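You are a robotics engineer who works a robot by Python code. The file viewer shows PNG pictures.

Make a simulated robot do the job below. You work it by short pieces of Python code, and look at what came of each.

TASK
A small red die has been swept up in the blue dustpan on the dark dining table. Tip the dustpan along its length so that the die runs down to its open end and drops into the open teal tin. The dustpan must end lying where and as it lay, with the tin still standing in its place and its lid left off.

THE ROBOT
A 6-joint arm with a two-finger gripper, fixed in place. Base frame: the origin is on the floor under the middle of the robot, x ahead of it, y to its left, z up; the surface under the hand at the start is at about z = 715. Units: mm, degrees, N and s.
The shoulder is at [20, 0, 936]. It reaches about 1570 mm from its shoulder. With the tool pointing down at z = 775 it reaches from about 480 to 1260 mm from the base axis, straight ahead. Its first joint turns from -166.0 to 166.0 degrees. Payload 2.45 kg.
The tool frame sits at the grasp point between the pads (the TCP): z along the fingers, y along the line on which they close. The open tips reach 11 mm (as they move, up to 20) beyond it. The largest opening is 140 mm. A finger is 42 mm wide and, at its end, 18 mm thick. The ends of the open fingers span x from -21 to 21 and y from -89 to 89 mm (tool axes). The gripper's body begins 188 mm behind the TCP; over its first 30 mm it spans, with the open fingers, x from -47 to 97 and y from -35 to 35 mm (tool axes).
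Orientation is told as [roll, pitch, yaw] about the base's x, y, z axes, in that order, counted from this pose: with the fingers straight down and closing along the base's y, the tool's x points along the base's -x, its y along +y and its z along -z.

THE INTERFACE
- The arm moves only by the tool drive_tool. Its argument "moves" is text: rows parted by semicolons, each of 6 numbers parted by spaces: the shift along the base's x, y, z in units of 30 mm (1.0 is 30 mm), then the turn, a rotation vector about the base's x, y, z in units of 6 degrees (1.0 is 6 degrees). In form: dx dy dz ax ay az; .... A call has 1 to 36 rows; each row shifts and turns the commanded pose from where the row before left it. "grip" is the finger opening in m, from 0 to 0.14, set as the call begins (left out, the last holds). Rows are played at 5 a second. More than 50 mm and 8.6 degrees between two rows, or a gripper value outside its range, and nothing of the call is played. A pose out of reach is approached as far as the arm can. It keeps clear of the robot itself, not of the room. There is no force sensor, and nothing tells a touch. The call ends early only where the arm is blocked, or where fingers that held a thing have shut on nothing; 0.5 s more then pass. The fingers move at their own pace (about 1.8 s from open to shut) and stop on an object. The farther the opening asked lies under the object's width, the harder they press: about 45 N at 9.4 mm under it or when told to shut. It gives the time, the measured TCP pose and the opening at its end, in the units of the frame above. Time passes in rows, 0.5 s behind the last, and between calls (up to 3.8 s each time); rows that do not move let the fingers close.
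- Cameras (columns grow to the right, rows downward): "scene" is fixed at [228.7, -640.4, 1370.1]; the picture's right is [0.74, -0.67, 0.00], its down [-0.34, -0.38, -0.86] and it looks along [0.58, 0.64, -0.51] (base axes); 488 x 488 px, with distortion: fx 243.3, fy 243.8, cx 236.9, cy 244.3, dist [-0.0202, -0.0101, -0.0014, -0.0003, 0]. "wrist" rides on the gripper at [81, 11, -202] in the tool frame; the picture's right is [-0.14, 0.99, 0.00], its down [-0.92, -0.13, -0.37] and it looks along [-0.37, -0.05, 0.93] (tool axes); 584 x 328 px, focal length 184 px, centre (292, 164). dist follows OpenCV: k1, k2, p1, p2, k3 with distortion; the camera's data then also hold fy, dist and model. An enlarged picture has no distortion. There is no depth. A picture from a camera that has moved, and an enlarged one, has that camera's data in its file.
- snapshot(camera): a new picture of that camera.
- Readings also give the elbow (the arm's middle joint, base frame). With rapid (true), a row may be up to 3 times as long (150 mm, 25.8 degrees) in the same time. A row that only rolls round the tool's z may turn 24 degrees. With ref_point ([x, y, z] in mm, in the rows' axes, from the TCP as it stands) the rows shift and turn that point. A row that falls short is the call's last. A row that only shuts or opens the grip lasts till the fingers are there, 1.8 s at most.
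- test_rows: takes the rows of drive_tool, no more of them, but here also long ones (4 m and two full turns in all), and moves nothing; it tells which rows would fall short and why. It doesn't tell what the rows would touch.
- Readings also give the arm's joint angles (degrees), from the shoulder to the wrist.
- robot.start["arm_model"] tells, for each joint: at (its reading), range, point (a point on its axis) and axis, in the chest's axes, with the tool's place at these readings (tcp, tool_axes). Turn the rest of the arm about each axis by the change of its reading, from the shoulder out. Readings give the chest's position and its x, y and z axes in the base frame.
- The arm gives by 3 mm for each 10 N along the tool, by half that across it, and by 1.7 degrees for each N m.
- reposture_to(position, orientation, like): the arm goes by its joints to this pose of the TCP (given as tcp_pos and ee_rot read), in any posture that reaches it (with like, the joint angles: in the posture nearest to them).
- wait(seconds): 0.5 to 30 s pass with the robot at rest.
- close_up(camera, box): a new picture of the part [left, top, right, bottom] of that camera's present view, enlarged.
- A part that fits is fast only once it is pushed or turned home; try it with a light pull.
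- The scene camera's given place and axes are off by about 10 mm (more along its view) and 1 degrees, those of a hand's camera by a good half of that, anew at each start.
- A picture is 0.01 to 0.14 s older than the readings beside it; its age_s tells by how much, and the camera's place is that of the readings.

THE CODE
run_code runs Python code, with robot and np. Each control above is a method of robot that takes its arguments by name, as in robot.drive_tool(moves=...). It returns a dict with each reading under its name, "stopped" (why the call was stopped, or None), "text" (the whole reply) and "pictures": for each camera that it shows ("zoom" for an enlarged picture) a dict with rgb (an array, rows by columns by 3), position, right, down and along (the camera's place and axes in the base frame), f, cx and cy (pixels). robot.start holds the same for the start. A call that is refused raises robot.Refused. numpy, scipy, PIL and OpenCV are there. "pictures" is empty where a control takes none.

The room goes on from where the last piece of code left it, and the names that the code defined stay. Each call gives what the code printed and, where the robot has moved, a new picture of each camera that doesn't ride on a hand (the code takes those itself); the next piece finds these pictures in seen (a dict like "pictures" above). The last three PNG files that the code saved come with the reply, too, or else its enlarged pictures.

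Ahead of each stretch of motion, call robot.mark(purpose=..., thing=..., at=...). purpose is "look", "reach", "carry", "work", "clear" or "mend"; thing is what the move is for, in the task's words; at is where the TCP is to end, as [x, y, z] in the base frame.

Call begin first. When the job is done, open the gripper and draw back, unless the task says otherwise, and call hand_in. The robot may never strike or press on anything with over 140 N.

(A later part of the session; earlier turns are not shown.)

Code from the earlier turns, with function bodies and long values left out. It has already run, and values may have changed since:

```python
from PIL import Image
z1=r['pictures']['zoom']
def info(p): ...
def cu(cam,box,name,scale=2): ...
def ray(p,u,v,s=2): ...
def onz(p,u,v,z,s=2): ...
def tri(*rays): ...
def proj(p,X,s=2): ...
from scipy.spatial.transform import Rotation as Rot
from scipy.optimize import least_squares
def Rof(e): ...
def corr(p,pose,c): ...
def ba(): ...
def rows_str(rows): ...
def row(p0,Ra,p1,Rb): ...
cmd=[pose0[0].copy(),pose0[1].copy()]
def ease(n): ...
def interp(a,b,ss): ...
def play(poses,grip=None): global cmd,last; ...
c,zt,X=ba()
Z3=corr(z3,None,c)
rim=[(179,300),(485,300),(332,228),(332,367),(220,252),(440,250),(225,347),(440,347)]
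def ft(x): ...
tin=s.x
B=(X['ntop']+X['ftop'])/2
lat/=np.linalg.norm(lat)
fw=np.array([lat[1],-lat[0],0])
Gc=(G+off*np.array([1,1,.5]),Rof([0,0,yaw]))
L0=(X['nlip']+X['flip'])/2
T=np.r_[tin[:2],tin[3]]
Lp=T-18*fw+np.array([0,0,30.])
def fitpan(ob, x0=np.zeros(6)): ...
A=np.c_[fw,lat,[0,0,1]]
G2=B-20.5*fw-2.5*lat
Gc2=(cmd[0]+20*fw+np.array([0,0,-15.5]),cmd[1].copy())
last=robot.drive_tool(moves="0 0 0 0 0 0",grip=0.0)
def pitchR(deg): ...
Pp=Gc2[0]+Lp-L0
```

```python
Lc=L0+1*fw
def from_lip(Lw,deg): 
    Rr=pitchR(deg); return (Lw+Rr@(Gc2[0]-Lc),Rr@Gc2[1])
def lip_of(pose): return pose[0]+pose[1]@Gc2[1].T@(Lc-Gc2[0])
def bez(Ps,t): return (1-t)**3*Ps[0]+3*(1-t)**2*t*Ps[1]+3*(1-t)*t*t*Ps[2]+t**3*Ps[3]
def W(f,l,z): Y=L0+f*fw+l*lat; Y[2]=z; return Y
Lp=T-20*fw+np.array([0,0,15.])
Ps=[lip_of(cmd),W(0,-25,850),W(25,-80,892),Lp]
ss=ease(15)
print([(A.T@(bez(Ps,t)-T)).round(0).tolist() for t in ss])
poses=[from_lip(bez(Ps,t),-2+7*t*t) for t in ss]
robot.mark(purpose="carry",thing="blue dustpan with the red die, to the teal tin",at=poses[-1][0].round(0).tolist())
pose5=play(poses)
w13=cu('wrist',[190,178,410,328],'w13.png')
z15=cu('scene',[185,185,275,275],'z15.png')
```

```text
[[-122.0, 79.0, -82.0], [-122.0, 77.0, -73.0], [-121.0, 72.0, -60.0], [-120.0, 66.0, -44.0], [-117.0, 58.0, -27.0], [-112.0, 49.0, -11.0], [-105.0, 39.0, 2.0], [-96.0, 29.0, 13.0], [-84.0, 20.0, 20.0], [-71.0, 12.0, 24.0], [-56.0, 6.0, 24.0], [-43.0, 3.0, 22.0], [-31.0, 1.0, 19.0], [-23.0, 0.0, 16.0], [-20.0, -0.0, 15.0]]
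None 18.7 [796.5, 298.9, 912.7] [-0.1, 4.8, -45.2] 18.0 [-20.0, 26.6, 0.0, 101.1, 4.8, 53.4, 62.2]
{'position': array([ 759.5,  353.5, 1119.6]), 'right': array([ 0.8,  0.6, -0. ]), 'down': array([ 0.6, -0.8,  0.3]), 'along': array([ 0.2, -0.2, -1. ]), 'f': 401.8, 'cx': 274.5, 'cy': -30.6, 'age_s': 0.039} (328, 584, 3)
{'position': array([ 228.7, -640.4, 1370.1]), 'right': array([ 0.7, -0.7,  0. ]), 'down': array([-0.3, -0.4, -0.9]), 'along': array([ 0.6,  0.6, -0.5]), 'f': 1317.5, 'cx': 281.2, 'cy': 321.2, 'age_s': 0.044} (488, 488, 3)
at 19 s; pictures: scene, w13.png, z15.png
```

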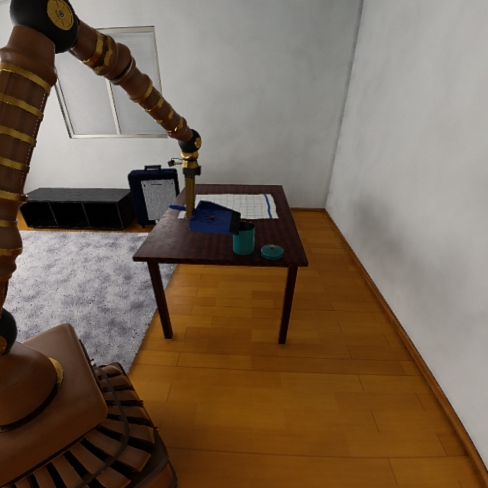

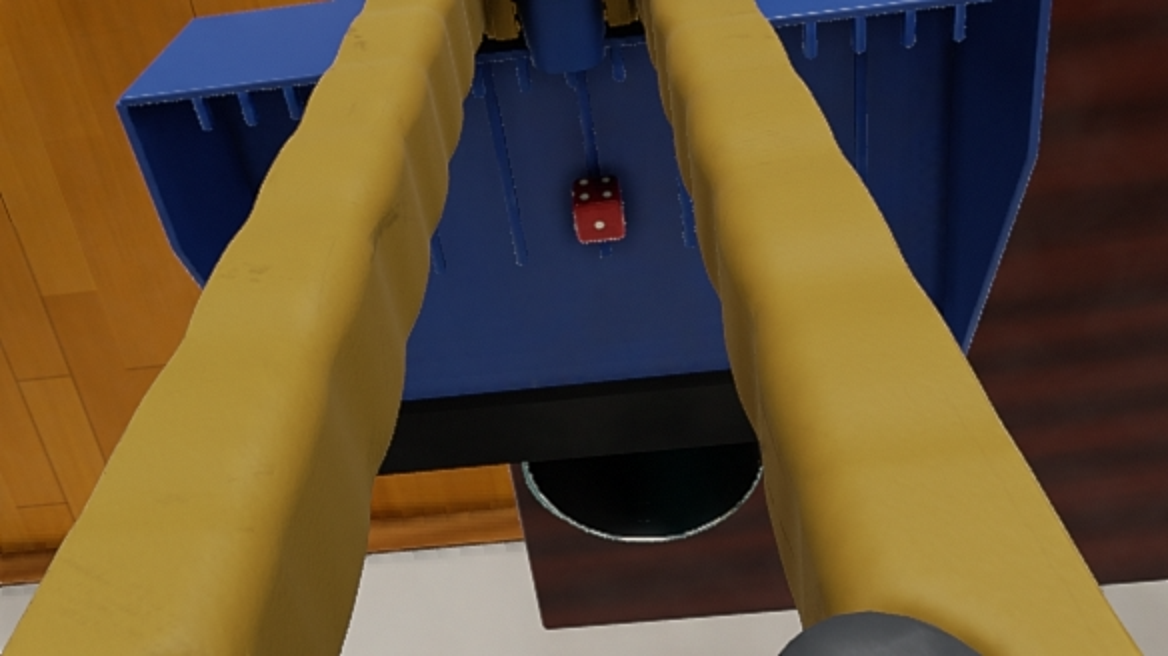

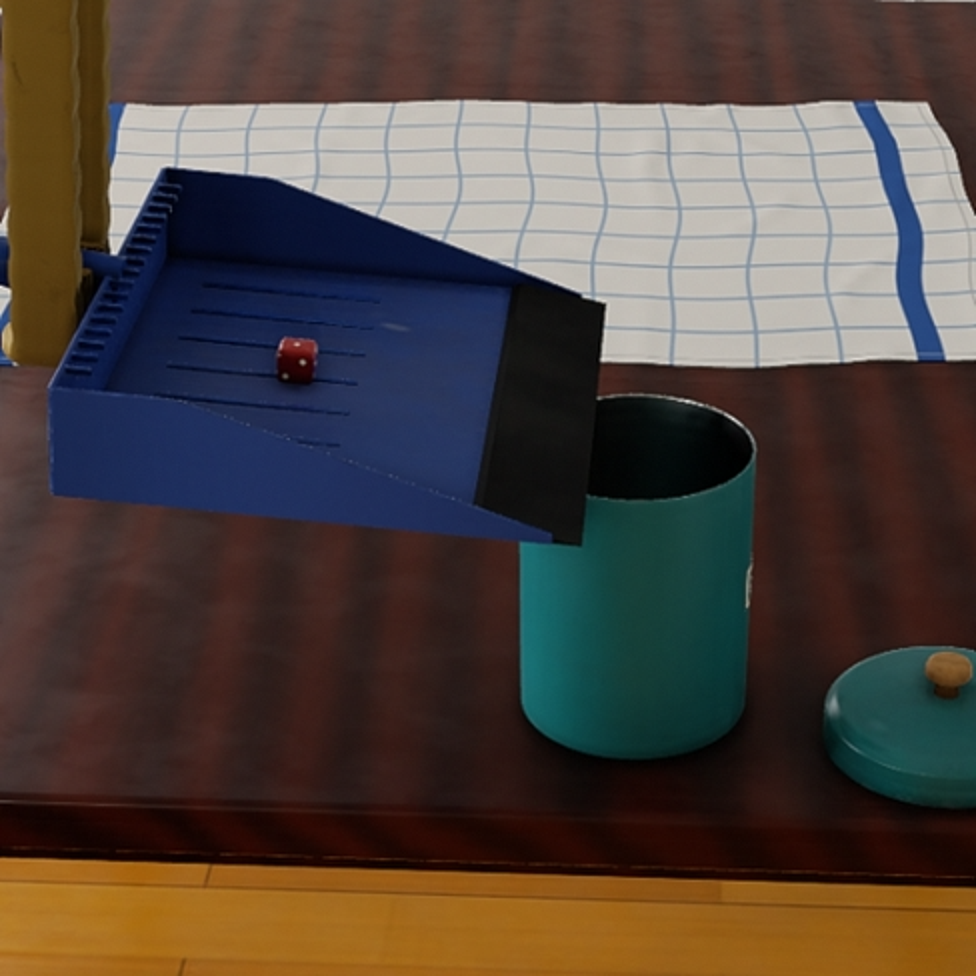

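```python
W13=corr(w13,pose5,c); Z15=corr(z15,None,c)
rw=[(523,468),(545,505),(590,531),(650,541),(710,528),(745,500),(762,470)]
def ft2(x):
    r=[np.linalg.norm(onz(Z3,*a,x[3])[:2]-x[:2])-x[2] for a in rim]
    r+=[np.linalg.norm(onz(W13,*a,x[3])[:2]-x[:2])-x[2] for a in rw]
    return r
s=least_squares(ft2,tin); print(s.x,s.fun); T2=np.r_[s.x[:2],s.x[3]]
xc,tc=fitpan([('ntop',w13,pose5,(116,104),2),('nbot',w13,pose5,(193,18),2),('die',w13,pose5,(599,225),2),('nlip',z15,None,(581,545),2),('flip',z15,None,(606,304),2),('ntop',z15,None,(49,386),2),('ftop',z15,None,(163,168),2),('nbot',z15,None,(54,493),2),('die',z15,None,(298,344),2)])
print('lip-tin',A.T@(tc(L0)-T2),A.T@(tc(L0)-T),'die',A.T@(tc(X['die'])-T2),'by cmd',A.T@(lip_of(cmd)-T2))
seq=[tuple(cmd)]+[from_lip(Lp,d) for d in (20,35,50,65)]
print(robot.test_rows(moves=rows_str([row(*a,*b) for a,b in zip(seq,seq[1:])]))['text'])
```

```text
[975.8 122.   53.2 848.1] [ 0.2 -0.2  0.6 -0.  -1.3 -0.1  0.6 -0.7  0.3  0.4 -0.8 -0.3  1.   0.2
 -0.1]
pan [107.77, -84.11, 170.85, -0.1, 4.64, -0.28] rms 0.75
lip-tin [-20.4  -1.8  16.8] [-20.1  -1.4  16.6] die [-150.4   -2.5   47. ] by cmd [-20.4  -0.4  15.2]
would fall short: row 4 (row 4: joint 5 at its end (1 is at the shoulder); short by 10.0 mm and 2.0 degrees; no clear posture reaches the last pose from here; it does with the tool turned by [11.0, 4.0, -10.0] degrees about the base axes)
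at 19 s; pictures: scene
```

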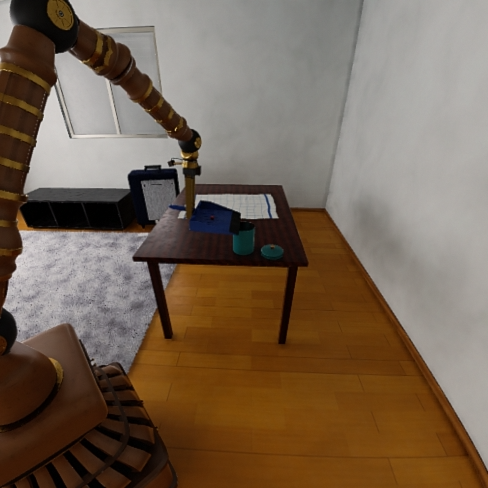

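```python
Lq=Lp+2*lat+np.array([0,0,-7.])
degs=[5.8,7.5,9.8,12,14,15.8,17.4,18.8,20.1,21.4,22.7,24,25.3,26.6,27.9,29.2,30.4,31.4,32]
poses=[from_lip(Lp+(Lq-Lp)*min(1,(i+1)/6),d) for i,d in enumerate(degs)]
robot.mark(purpose="work",thing="tip the blue dustpan so the red die runs into the teal tin",at=poses[-1][0].round(0).tolist())
pose6=play(poses)
print(A.T@(lip_of(pose6)-T2))
w14=cu('wrist',[190,178,410,328],'w14.png')
z16=cu('scene',[185,175,285,275],'z16.png')
```

```text
None 22.8 [832.3, 265.3, 1006.2] [-0.3, 31.9, -45.4] 18.0 [-9.2, 31.7, 0.0, 86.3, 25.5, 81.7, 46.2]
[-18.7   0.3   9.1]
{'position': array([ 866.1,  247.9, 1218.4]), 'right': array([ 0.8,  0.6, -0.1]), 'down': array([ 0.6, -0.8, -0.2]), 'along': array([-0.2,  0.1, -1. ]), 'f': 401.8, 'cx': 274.5, 'cy': -30.6, 'age_s': 0.015} (328, 584, 3)
{'position': array([ 228.7, -640.4, 1370.1]), 'right': array([ 0.7, -0.7,  0. ]), 'down': array([-0.3, -0.4, -0.9]), 'along': array([ 0.6,  0.6, -0.5]), 'f': 1185.9, 'cx': 253.1, 'cy': 337.9, 'age_s': 0.02} (488, 488, 3)
at 23 s; pictures: scene, w14.png, z16.png
```

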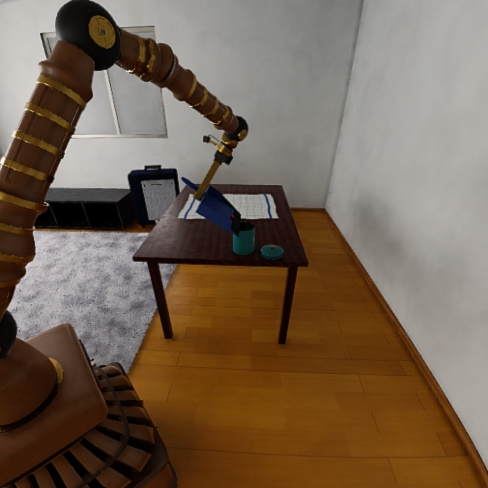

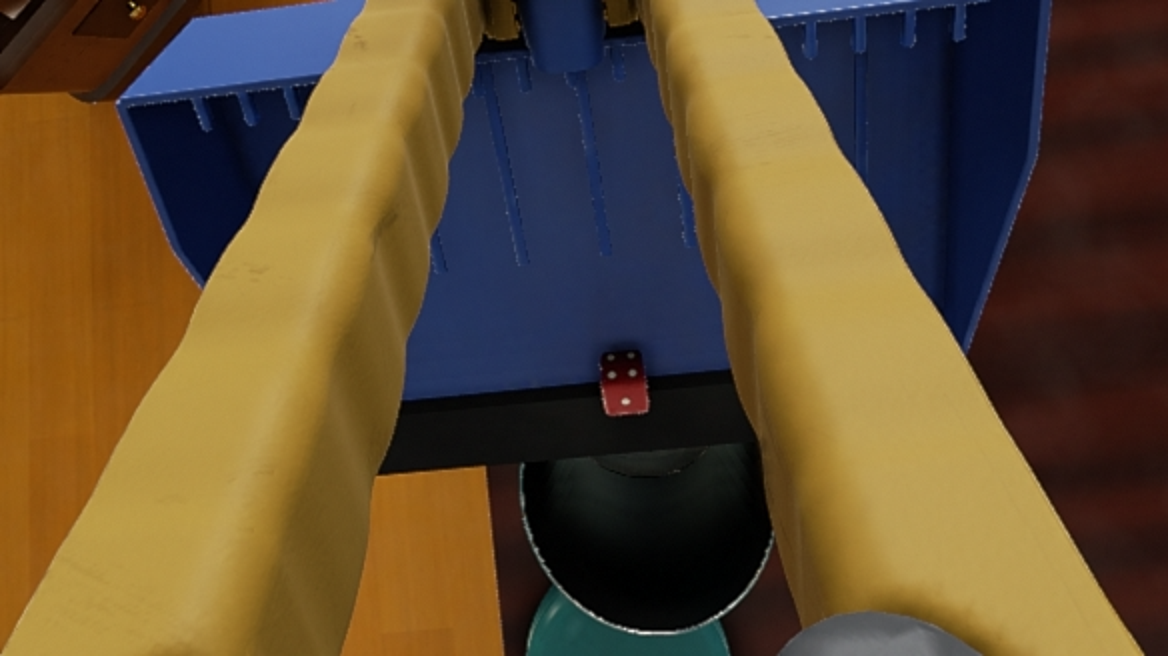

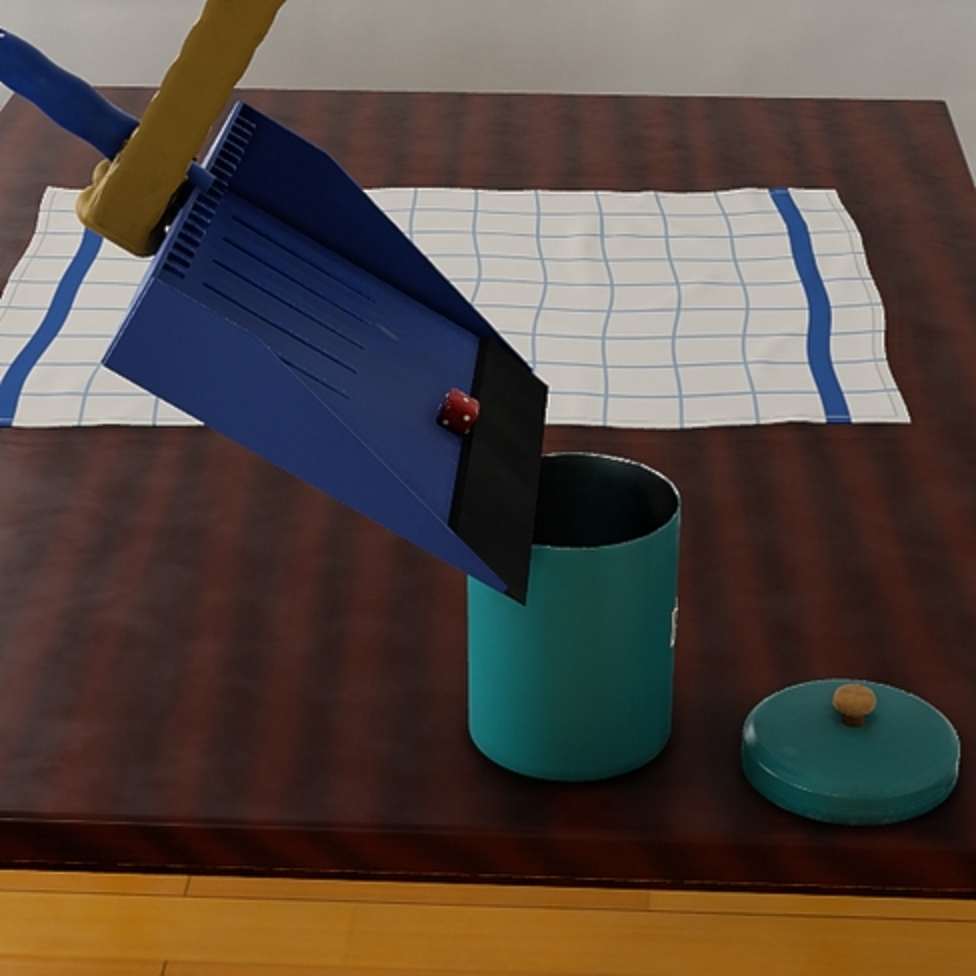

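```python
Lr=Lq-3*fw
degs=[32.8,34.4,36.4,38.4,40.2,41.8,43.2,44.5,45.8,47,48.2,49.4,50.5,51.4,52]
poses=[from_lip(Lq+(Lr-Lq)*min(1,(i+1)/5),d) for i,d in enumerate(degs)]
robot.mark(purpose="work",thing="tip the blue dustpan so the red die runs into the teal tin",at=poses[-1][0].round(0).tolist())
pose7=play(poses)
print(A.T@(lip_of(pose7)-T2))
w15=cu('wrist',[190,178,410,328],'w15.png')
z17=cu('scene',[185,175,285,275],'z17.png')
```

```text
None 26.3 [873.7, 224.4, 1059.0] [0.0, 52.0, -45.4] 18.0 [-2.6, 39.4, 0.0, 73.9, 36.9, 102.9, 44.0]
[-22.9   1.3   7.7]
{'position': array([ 957.7,  155.6, 1247.4]), 'right': array([ 0.8,  0.6, -0.1]), 'down': array([ 0.5, -0.7, -0.5]), 'along': array([-0.4,  0.3, -0.9]), 'f': 401.8, 'cx': 274.5, 'cy': -30.6, 'age_s': 0.026} (328, 584, 3)
{'position': array([ 228.7, -640.4, 1370.1]), 'right': array([ 0.7, -0.7,  0. ]), 'down': array([-0.3, -0.4, -0.9]), 'along': array([ 0.6,  0.6, -0.5]), 'f': 1185.9, 'cx': 253.1, 'cy': 337.9, 'age_s': 0.031} (488, 488, 3)
at 26 s; pictures: scene, w15.png, z17.png
```

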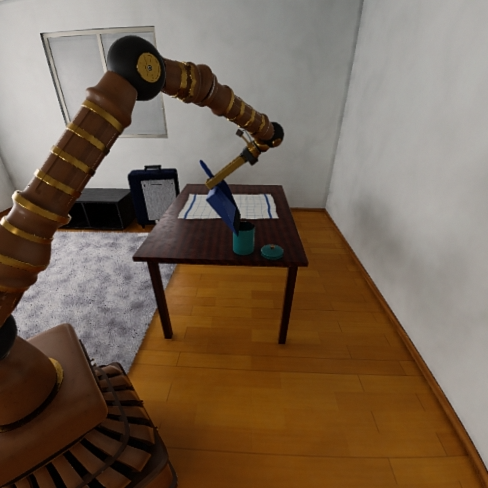

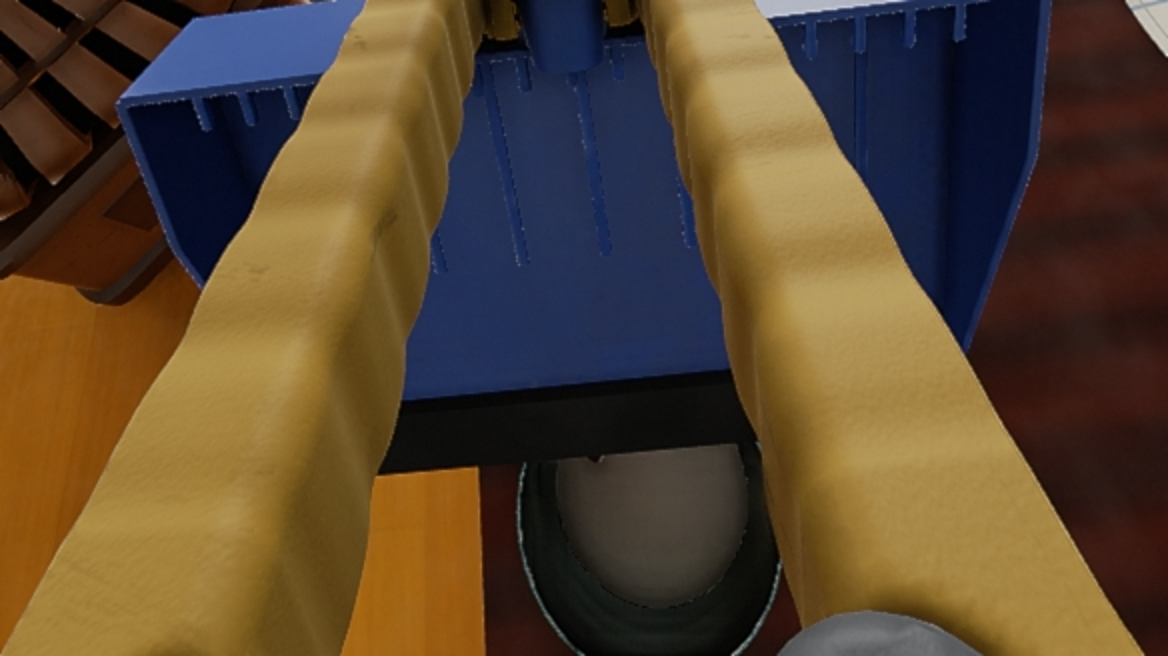

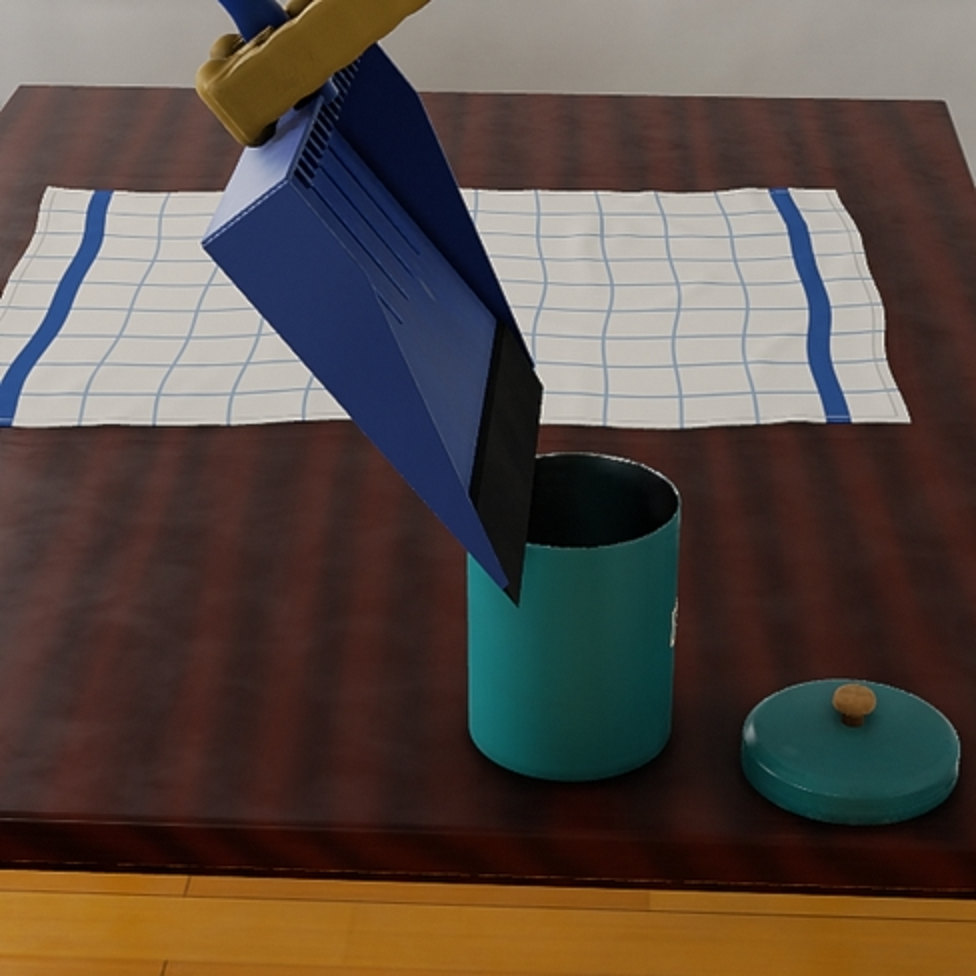

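```python
w16=cu('wrist',[280,280,340,314],'w16.png')
```

```text
{'position': array([ 957.7,  155.6, 1247.4]), 'right': array([ 0.8,  0.6, -0.1]), 'down': array([ 0.5, -0.7, -0.5]), 'along': array([-0.4,  0.3, -0.9]), 'f': 1772.6, 'cx': 118.4, 'cy': -1119.1, 'age_s': 0.026} (328, 584, 3)
at 26 s; pictures: w16.png
```

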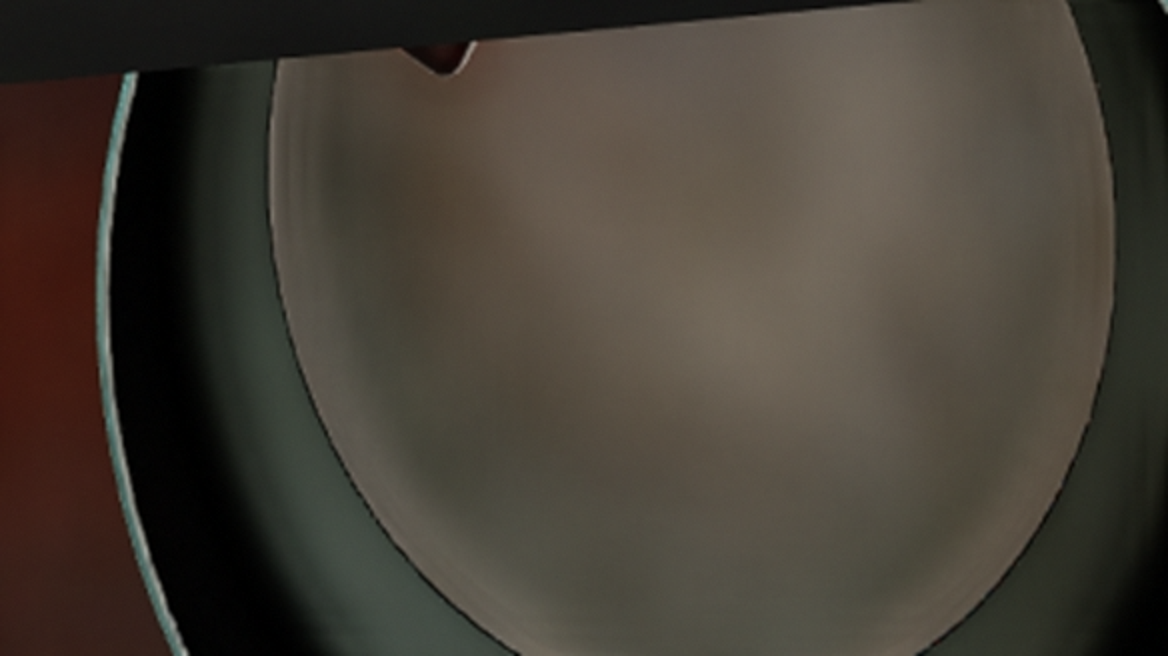

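```python
Lend=L0.copy(); Lend[2]=Lc[2]
Pend=from_lip(Lend,0)
robot.mark(purpose="carry",thing="empty blue dustpan, back to where it lay",at=Pend[0].round(0).tolist())
La=Lr-24*fw+np.array([0,0,6.])
pose8=play([from_lip(Lr+(La-Lr)*t,52-1*t) for t in ease(4)])
w17=cu('wrist',[260,268,366,328],'w17.png')
Ps=[La,W(15,-70,872),W(0,0,810),Lend]
ss=ease(24)
dg=[51*max(0,1-t/0.93) for t in ss]
path=[bez(Ps,t) for t in ss]
print([(A.T@(Y-T2)).round(0).tolist() for Y in path[:14]])
for Y in path:
    v=A.T@(Y-T2); assert v[0]<-66 or v[2]>10
poses=[from_lip(Y,d) for Y,d in zip(path,dg)]
pose9=play(poses)
w18=cu('wrist',[190,150,410,300],'w18.png')
z18=cu('scene',[150,200,230,280],'z18.png')
```

```text
None 27.4 [853.8, 244.7, 1063.9] [0.3, 51.0, -45.3] 18.0 [-3.9, 37.4, 0.0, 77.0, 36.8, 100.6, 44.2]
{'position': array([ 935.4,  176.8, 1252.2]), 'right': array([ 0.8,  0.6, -0.1]), 'down': array([ 0.5, -0.7, -0.5]), 'along': array([-0.4,  0.3, -0.9]), 'f': 1004.4, 'cx': 177.2, 'cy': -568.5, 'age_s': 0.04} (328, 584, 3)
[[-48.0, 2.0, 14.0], [-51.0, 2.0, 15.0], [-55.0, 3.0, 15.0], [-60.0, 5.0, 15.0], [-66.0, 8.0, 15.0], [-73.0, 11.0, 14.0], [-80.0, 15.0, 11.0], [-86.0, 20.0, 8.0], [-93.0, 26.0, 3.0], [-99.0, 33.0, -3.0], [-104.0, 40.0, -11.0], [-109.0, 47.0, -20.0], [-113.0, 54.0, -31.0], [-116.0, 61.0, -42.0]]
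None 32.7 [780.6, 433.9, 745.7] [0.2, -0.1, -45.3] 18.0 [-30.5, 37.4, 0.0, 102.2, -1.1, 39.2, 76.7]
{'position': array([730.3, 501.5, 946.2]), 'right': array([0.8, 0.6, 0. ]), 'down': array([ 0.6, -0.7,  0.4]), 'along': array([ 0.2, -0.3, -0.9]), 'f': 401.8, 'cx': 274.5, 'cy': 30.6, 'age_s': 0.015} (328, 584, 3)
{'position': array([ 228.7, -640.4, 1370.1]), 'right': array([ 0.7, -0.7,  0. ]), 'down': array([-0.3, -0.4, -0.9]), 'along': array([ 0.6,  0.6, -0.5]), 'f': 1478.4, 'cx': 529.8, 'cy': 269.6, 'age_s': 0.02} (488, 488, 3)
at 33 s; pictures: scene, w17.png, w18.png, z18.png
```

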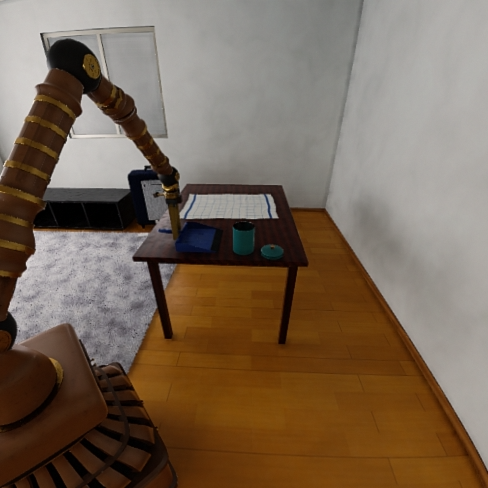

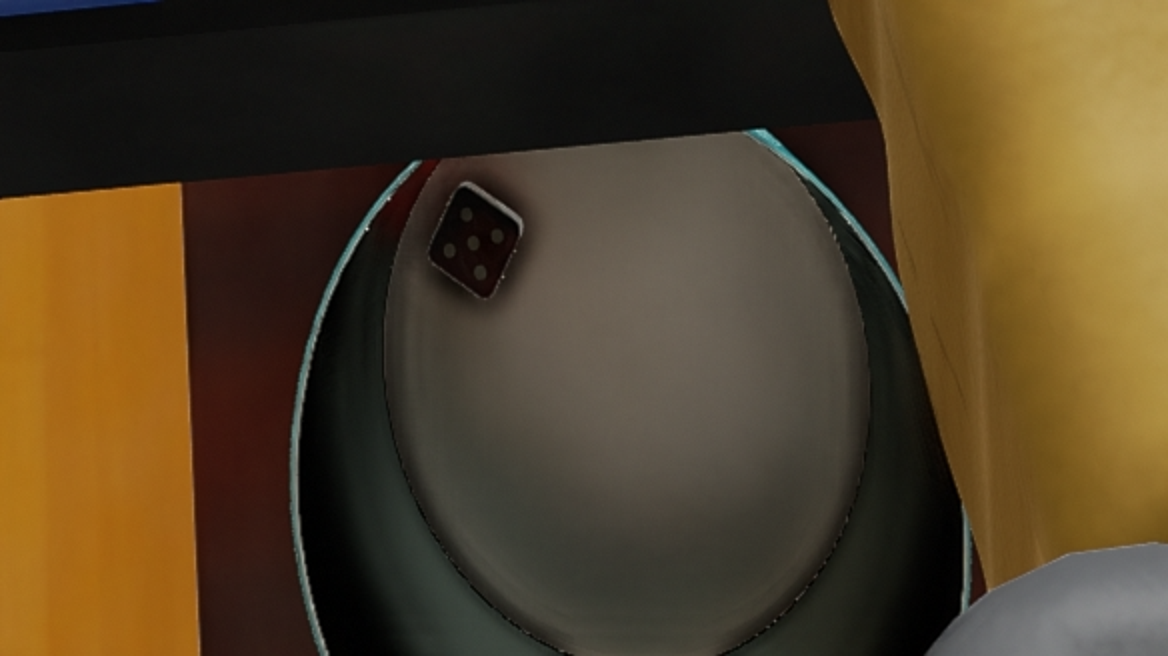

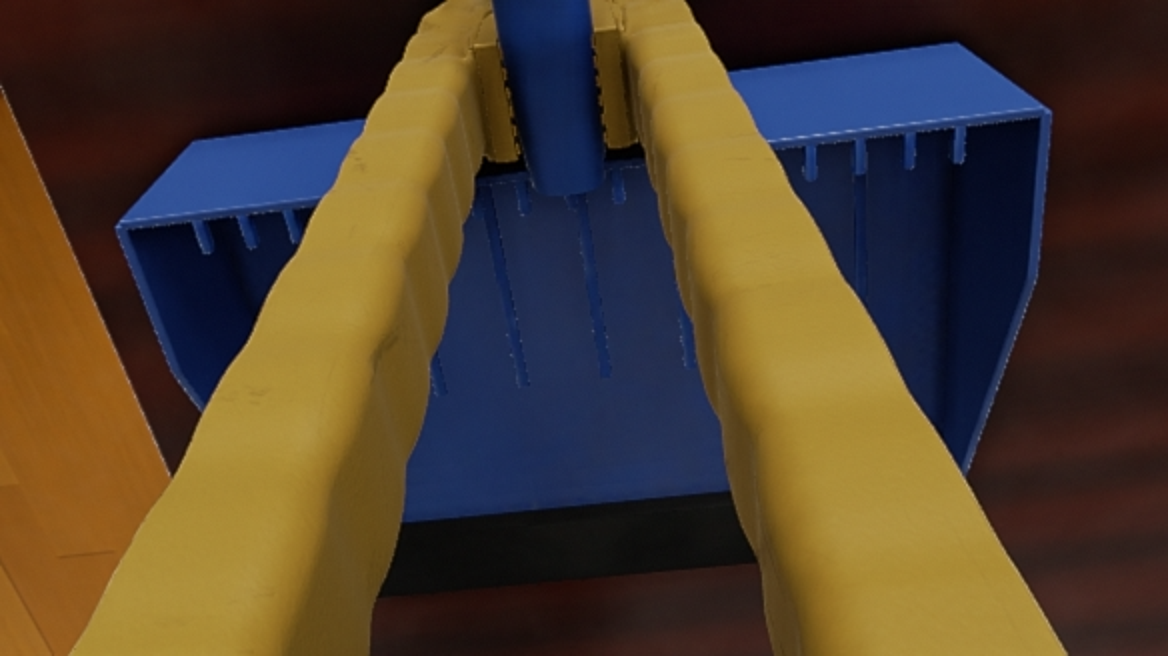

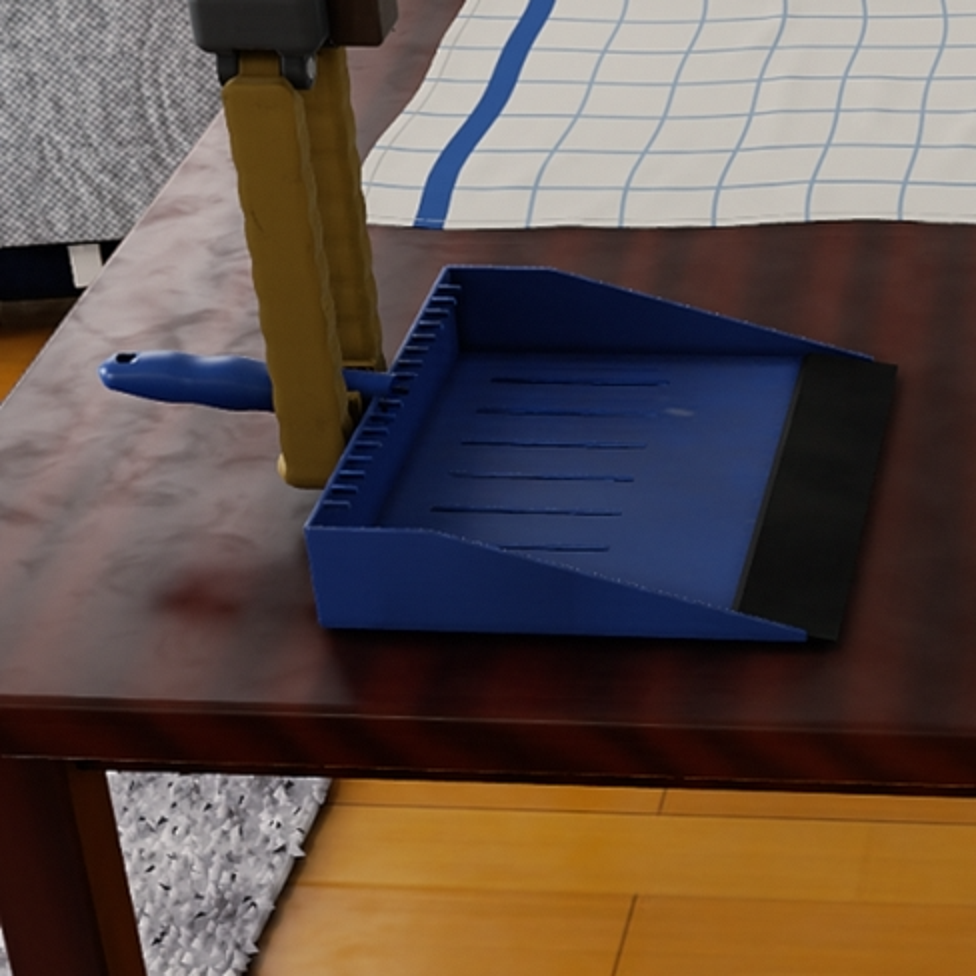

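```python
p=play(interp(cmd,(cmd[0]+np.array([0,0,-2.5]),cmd[1]),[0.6,1.0]))
Pout=cmd[0]-50*fw+np.array([0,0,190.])
robot.mark(purpose="clear",thing="blue dustpan",at=Pout.round(0).tolist())
last=robot.drive_tool(moves="0 0 0 0 0 0",grip=0.05); print(last['finger_gap'])
Ps=[cmd[0].copy(),cmd[0]-22*fw+np.array([0,0,15.]),cmd[0]-30*fw+np.array([0,0,110.]),Pout]
pose10=play([(bez(Ps,t),cmd[1]) for t in ease(10)],grip=0.14)
w19=robot.snapshot(camera='wrist')['pictures']['wrist']
Image.fromarray(w19['rgb']).resize((1168,656),Image.BICUBIC).save('w19.png')
z19=robot.close_up(camera="scene", box=[140,190,300,280])['pictures']['zoom']
Image.fromarray(np.hstack([z1['rgb'],z19['rgb']])).resize((1464,732),Image.BICUBIC).save('cmp.png')
z20=cu('scene',[150,200,230,280],'z20.png')
```

```text
None 33.6 [781.3, 435.1, 742.9] [0.2, -0.3, -45.5] 18.0 [-30.5, 37.6, 0.0, 102.3, -1.3, 39.0, 76.9]
49.9
None 37.3 [746.7, 469.8, 931.2] [0.0, 0.1, -45.3] 140.2 [-33.8, 27.5, 0.0, 97.3, -0.8, 54.4, 79.6]
{'position': array([ 228.7, -640.4, 1370.1]), 'right': array([ 0.7, -0.7,  0. ]), 'down': array([-0.3, -0.4, -0.9]), 'along': array([ 0.6,  0.6, -0.5]), 'f': 1478.4, 'cx': 529.8, 'cy': 269.6, 'age_s': 0.046} (488, 488, 3)
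at 37 s; pictures: scene, w19.png, cmp.png, z20.png
```

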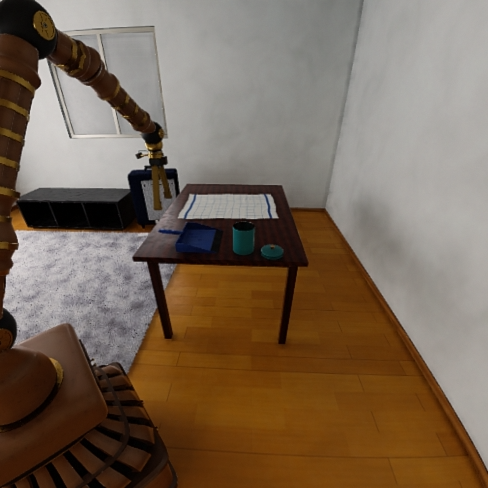

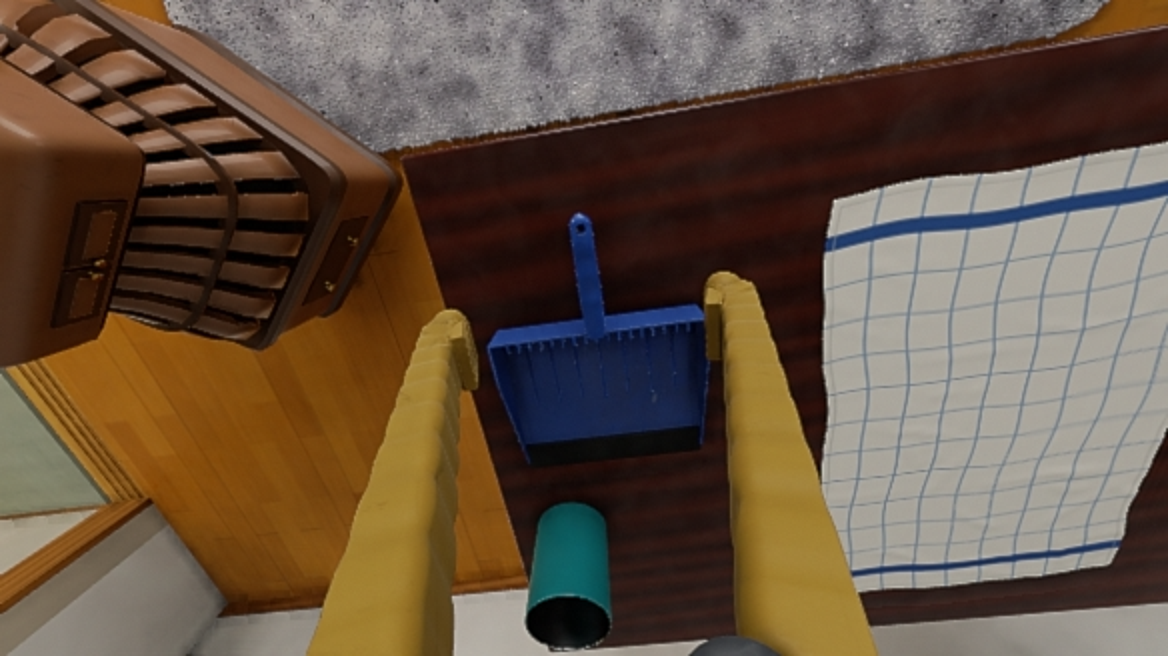

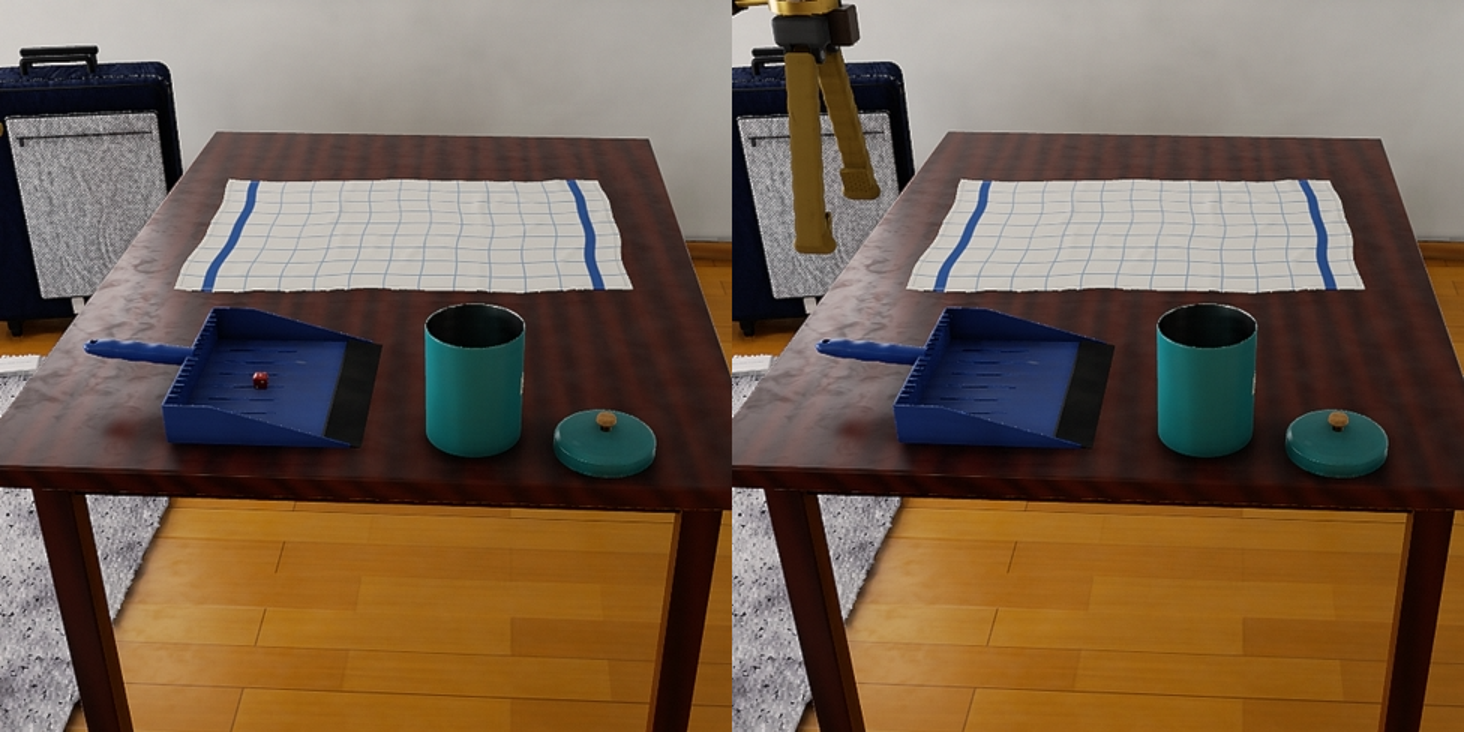

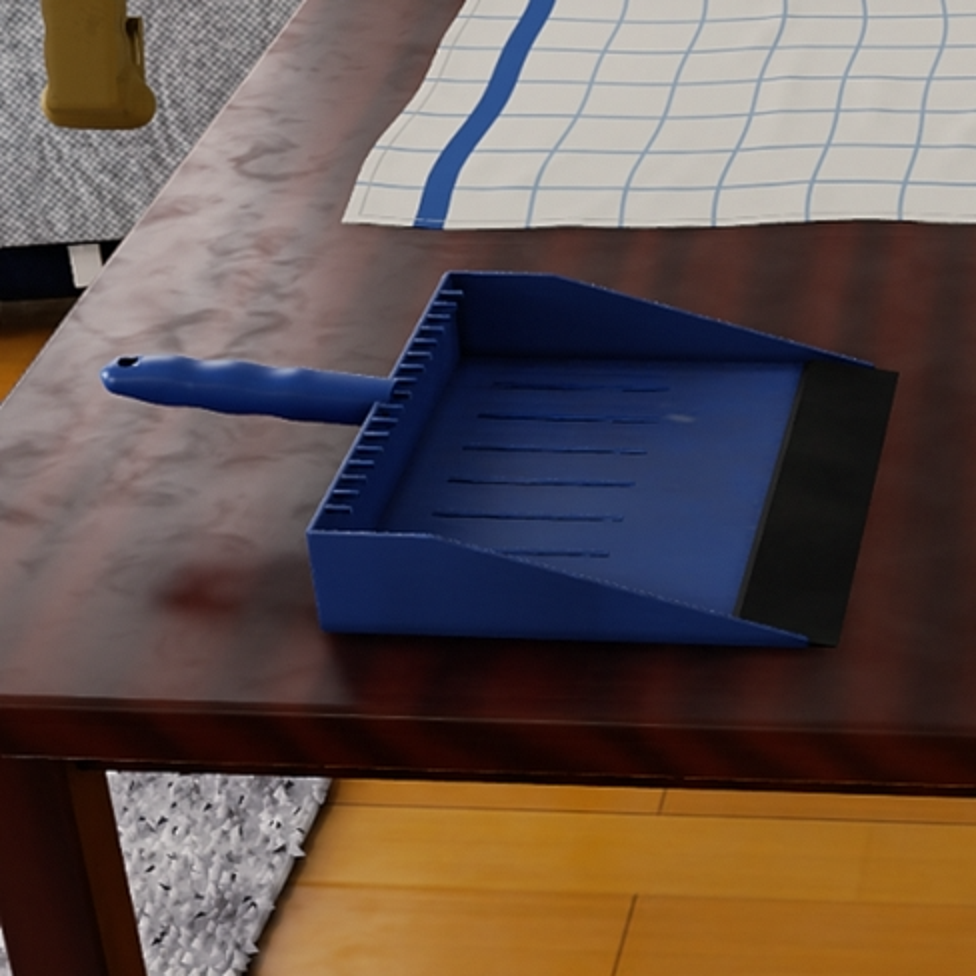

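Request:
hand_in()

```text
Handed in.
```

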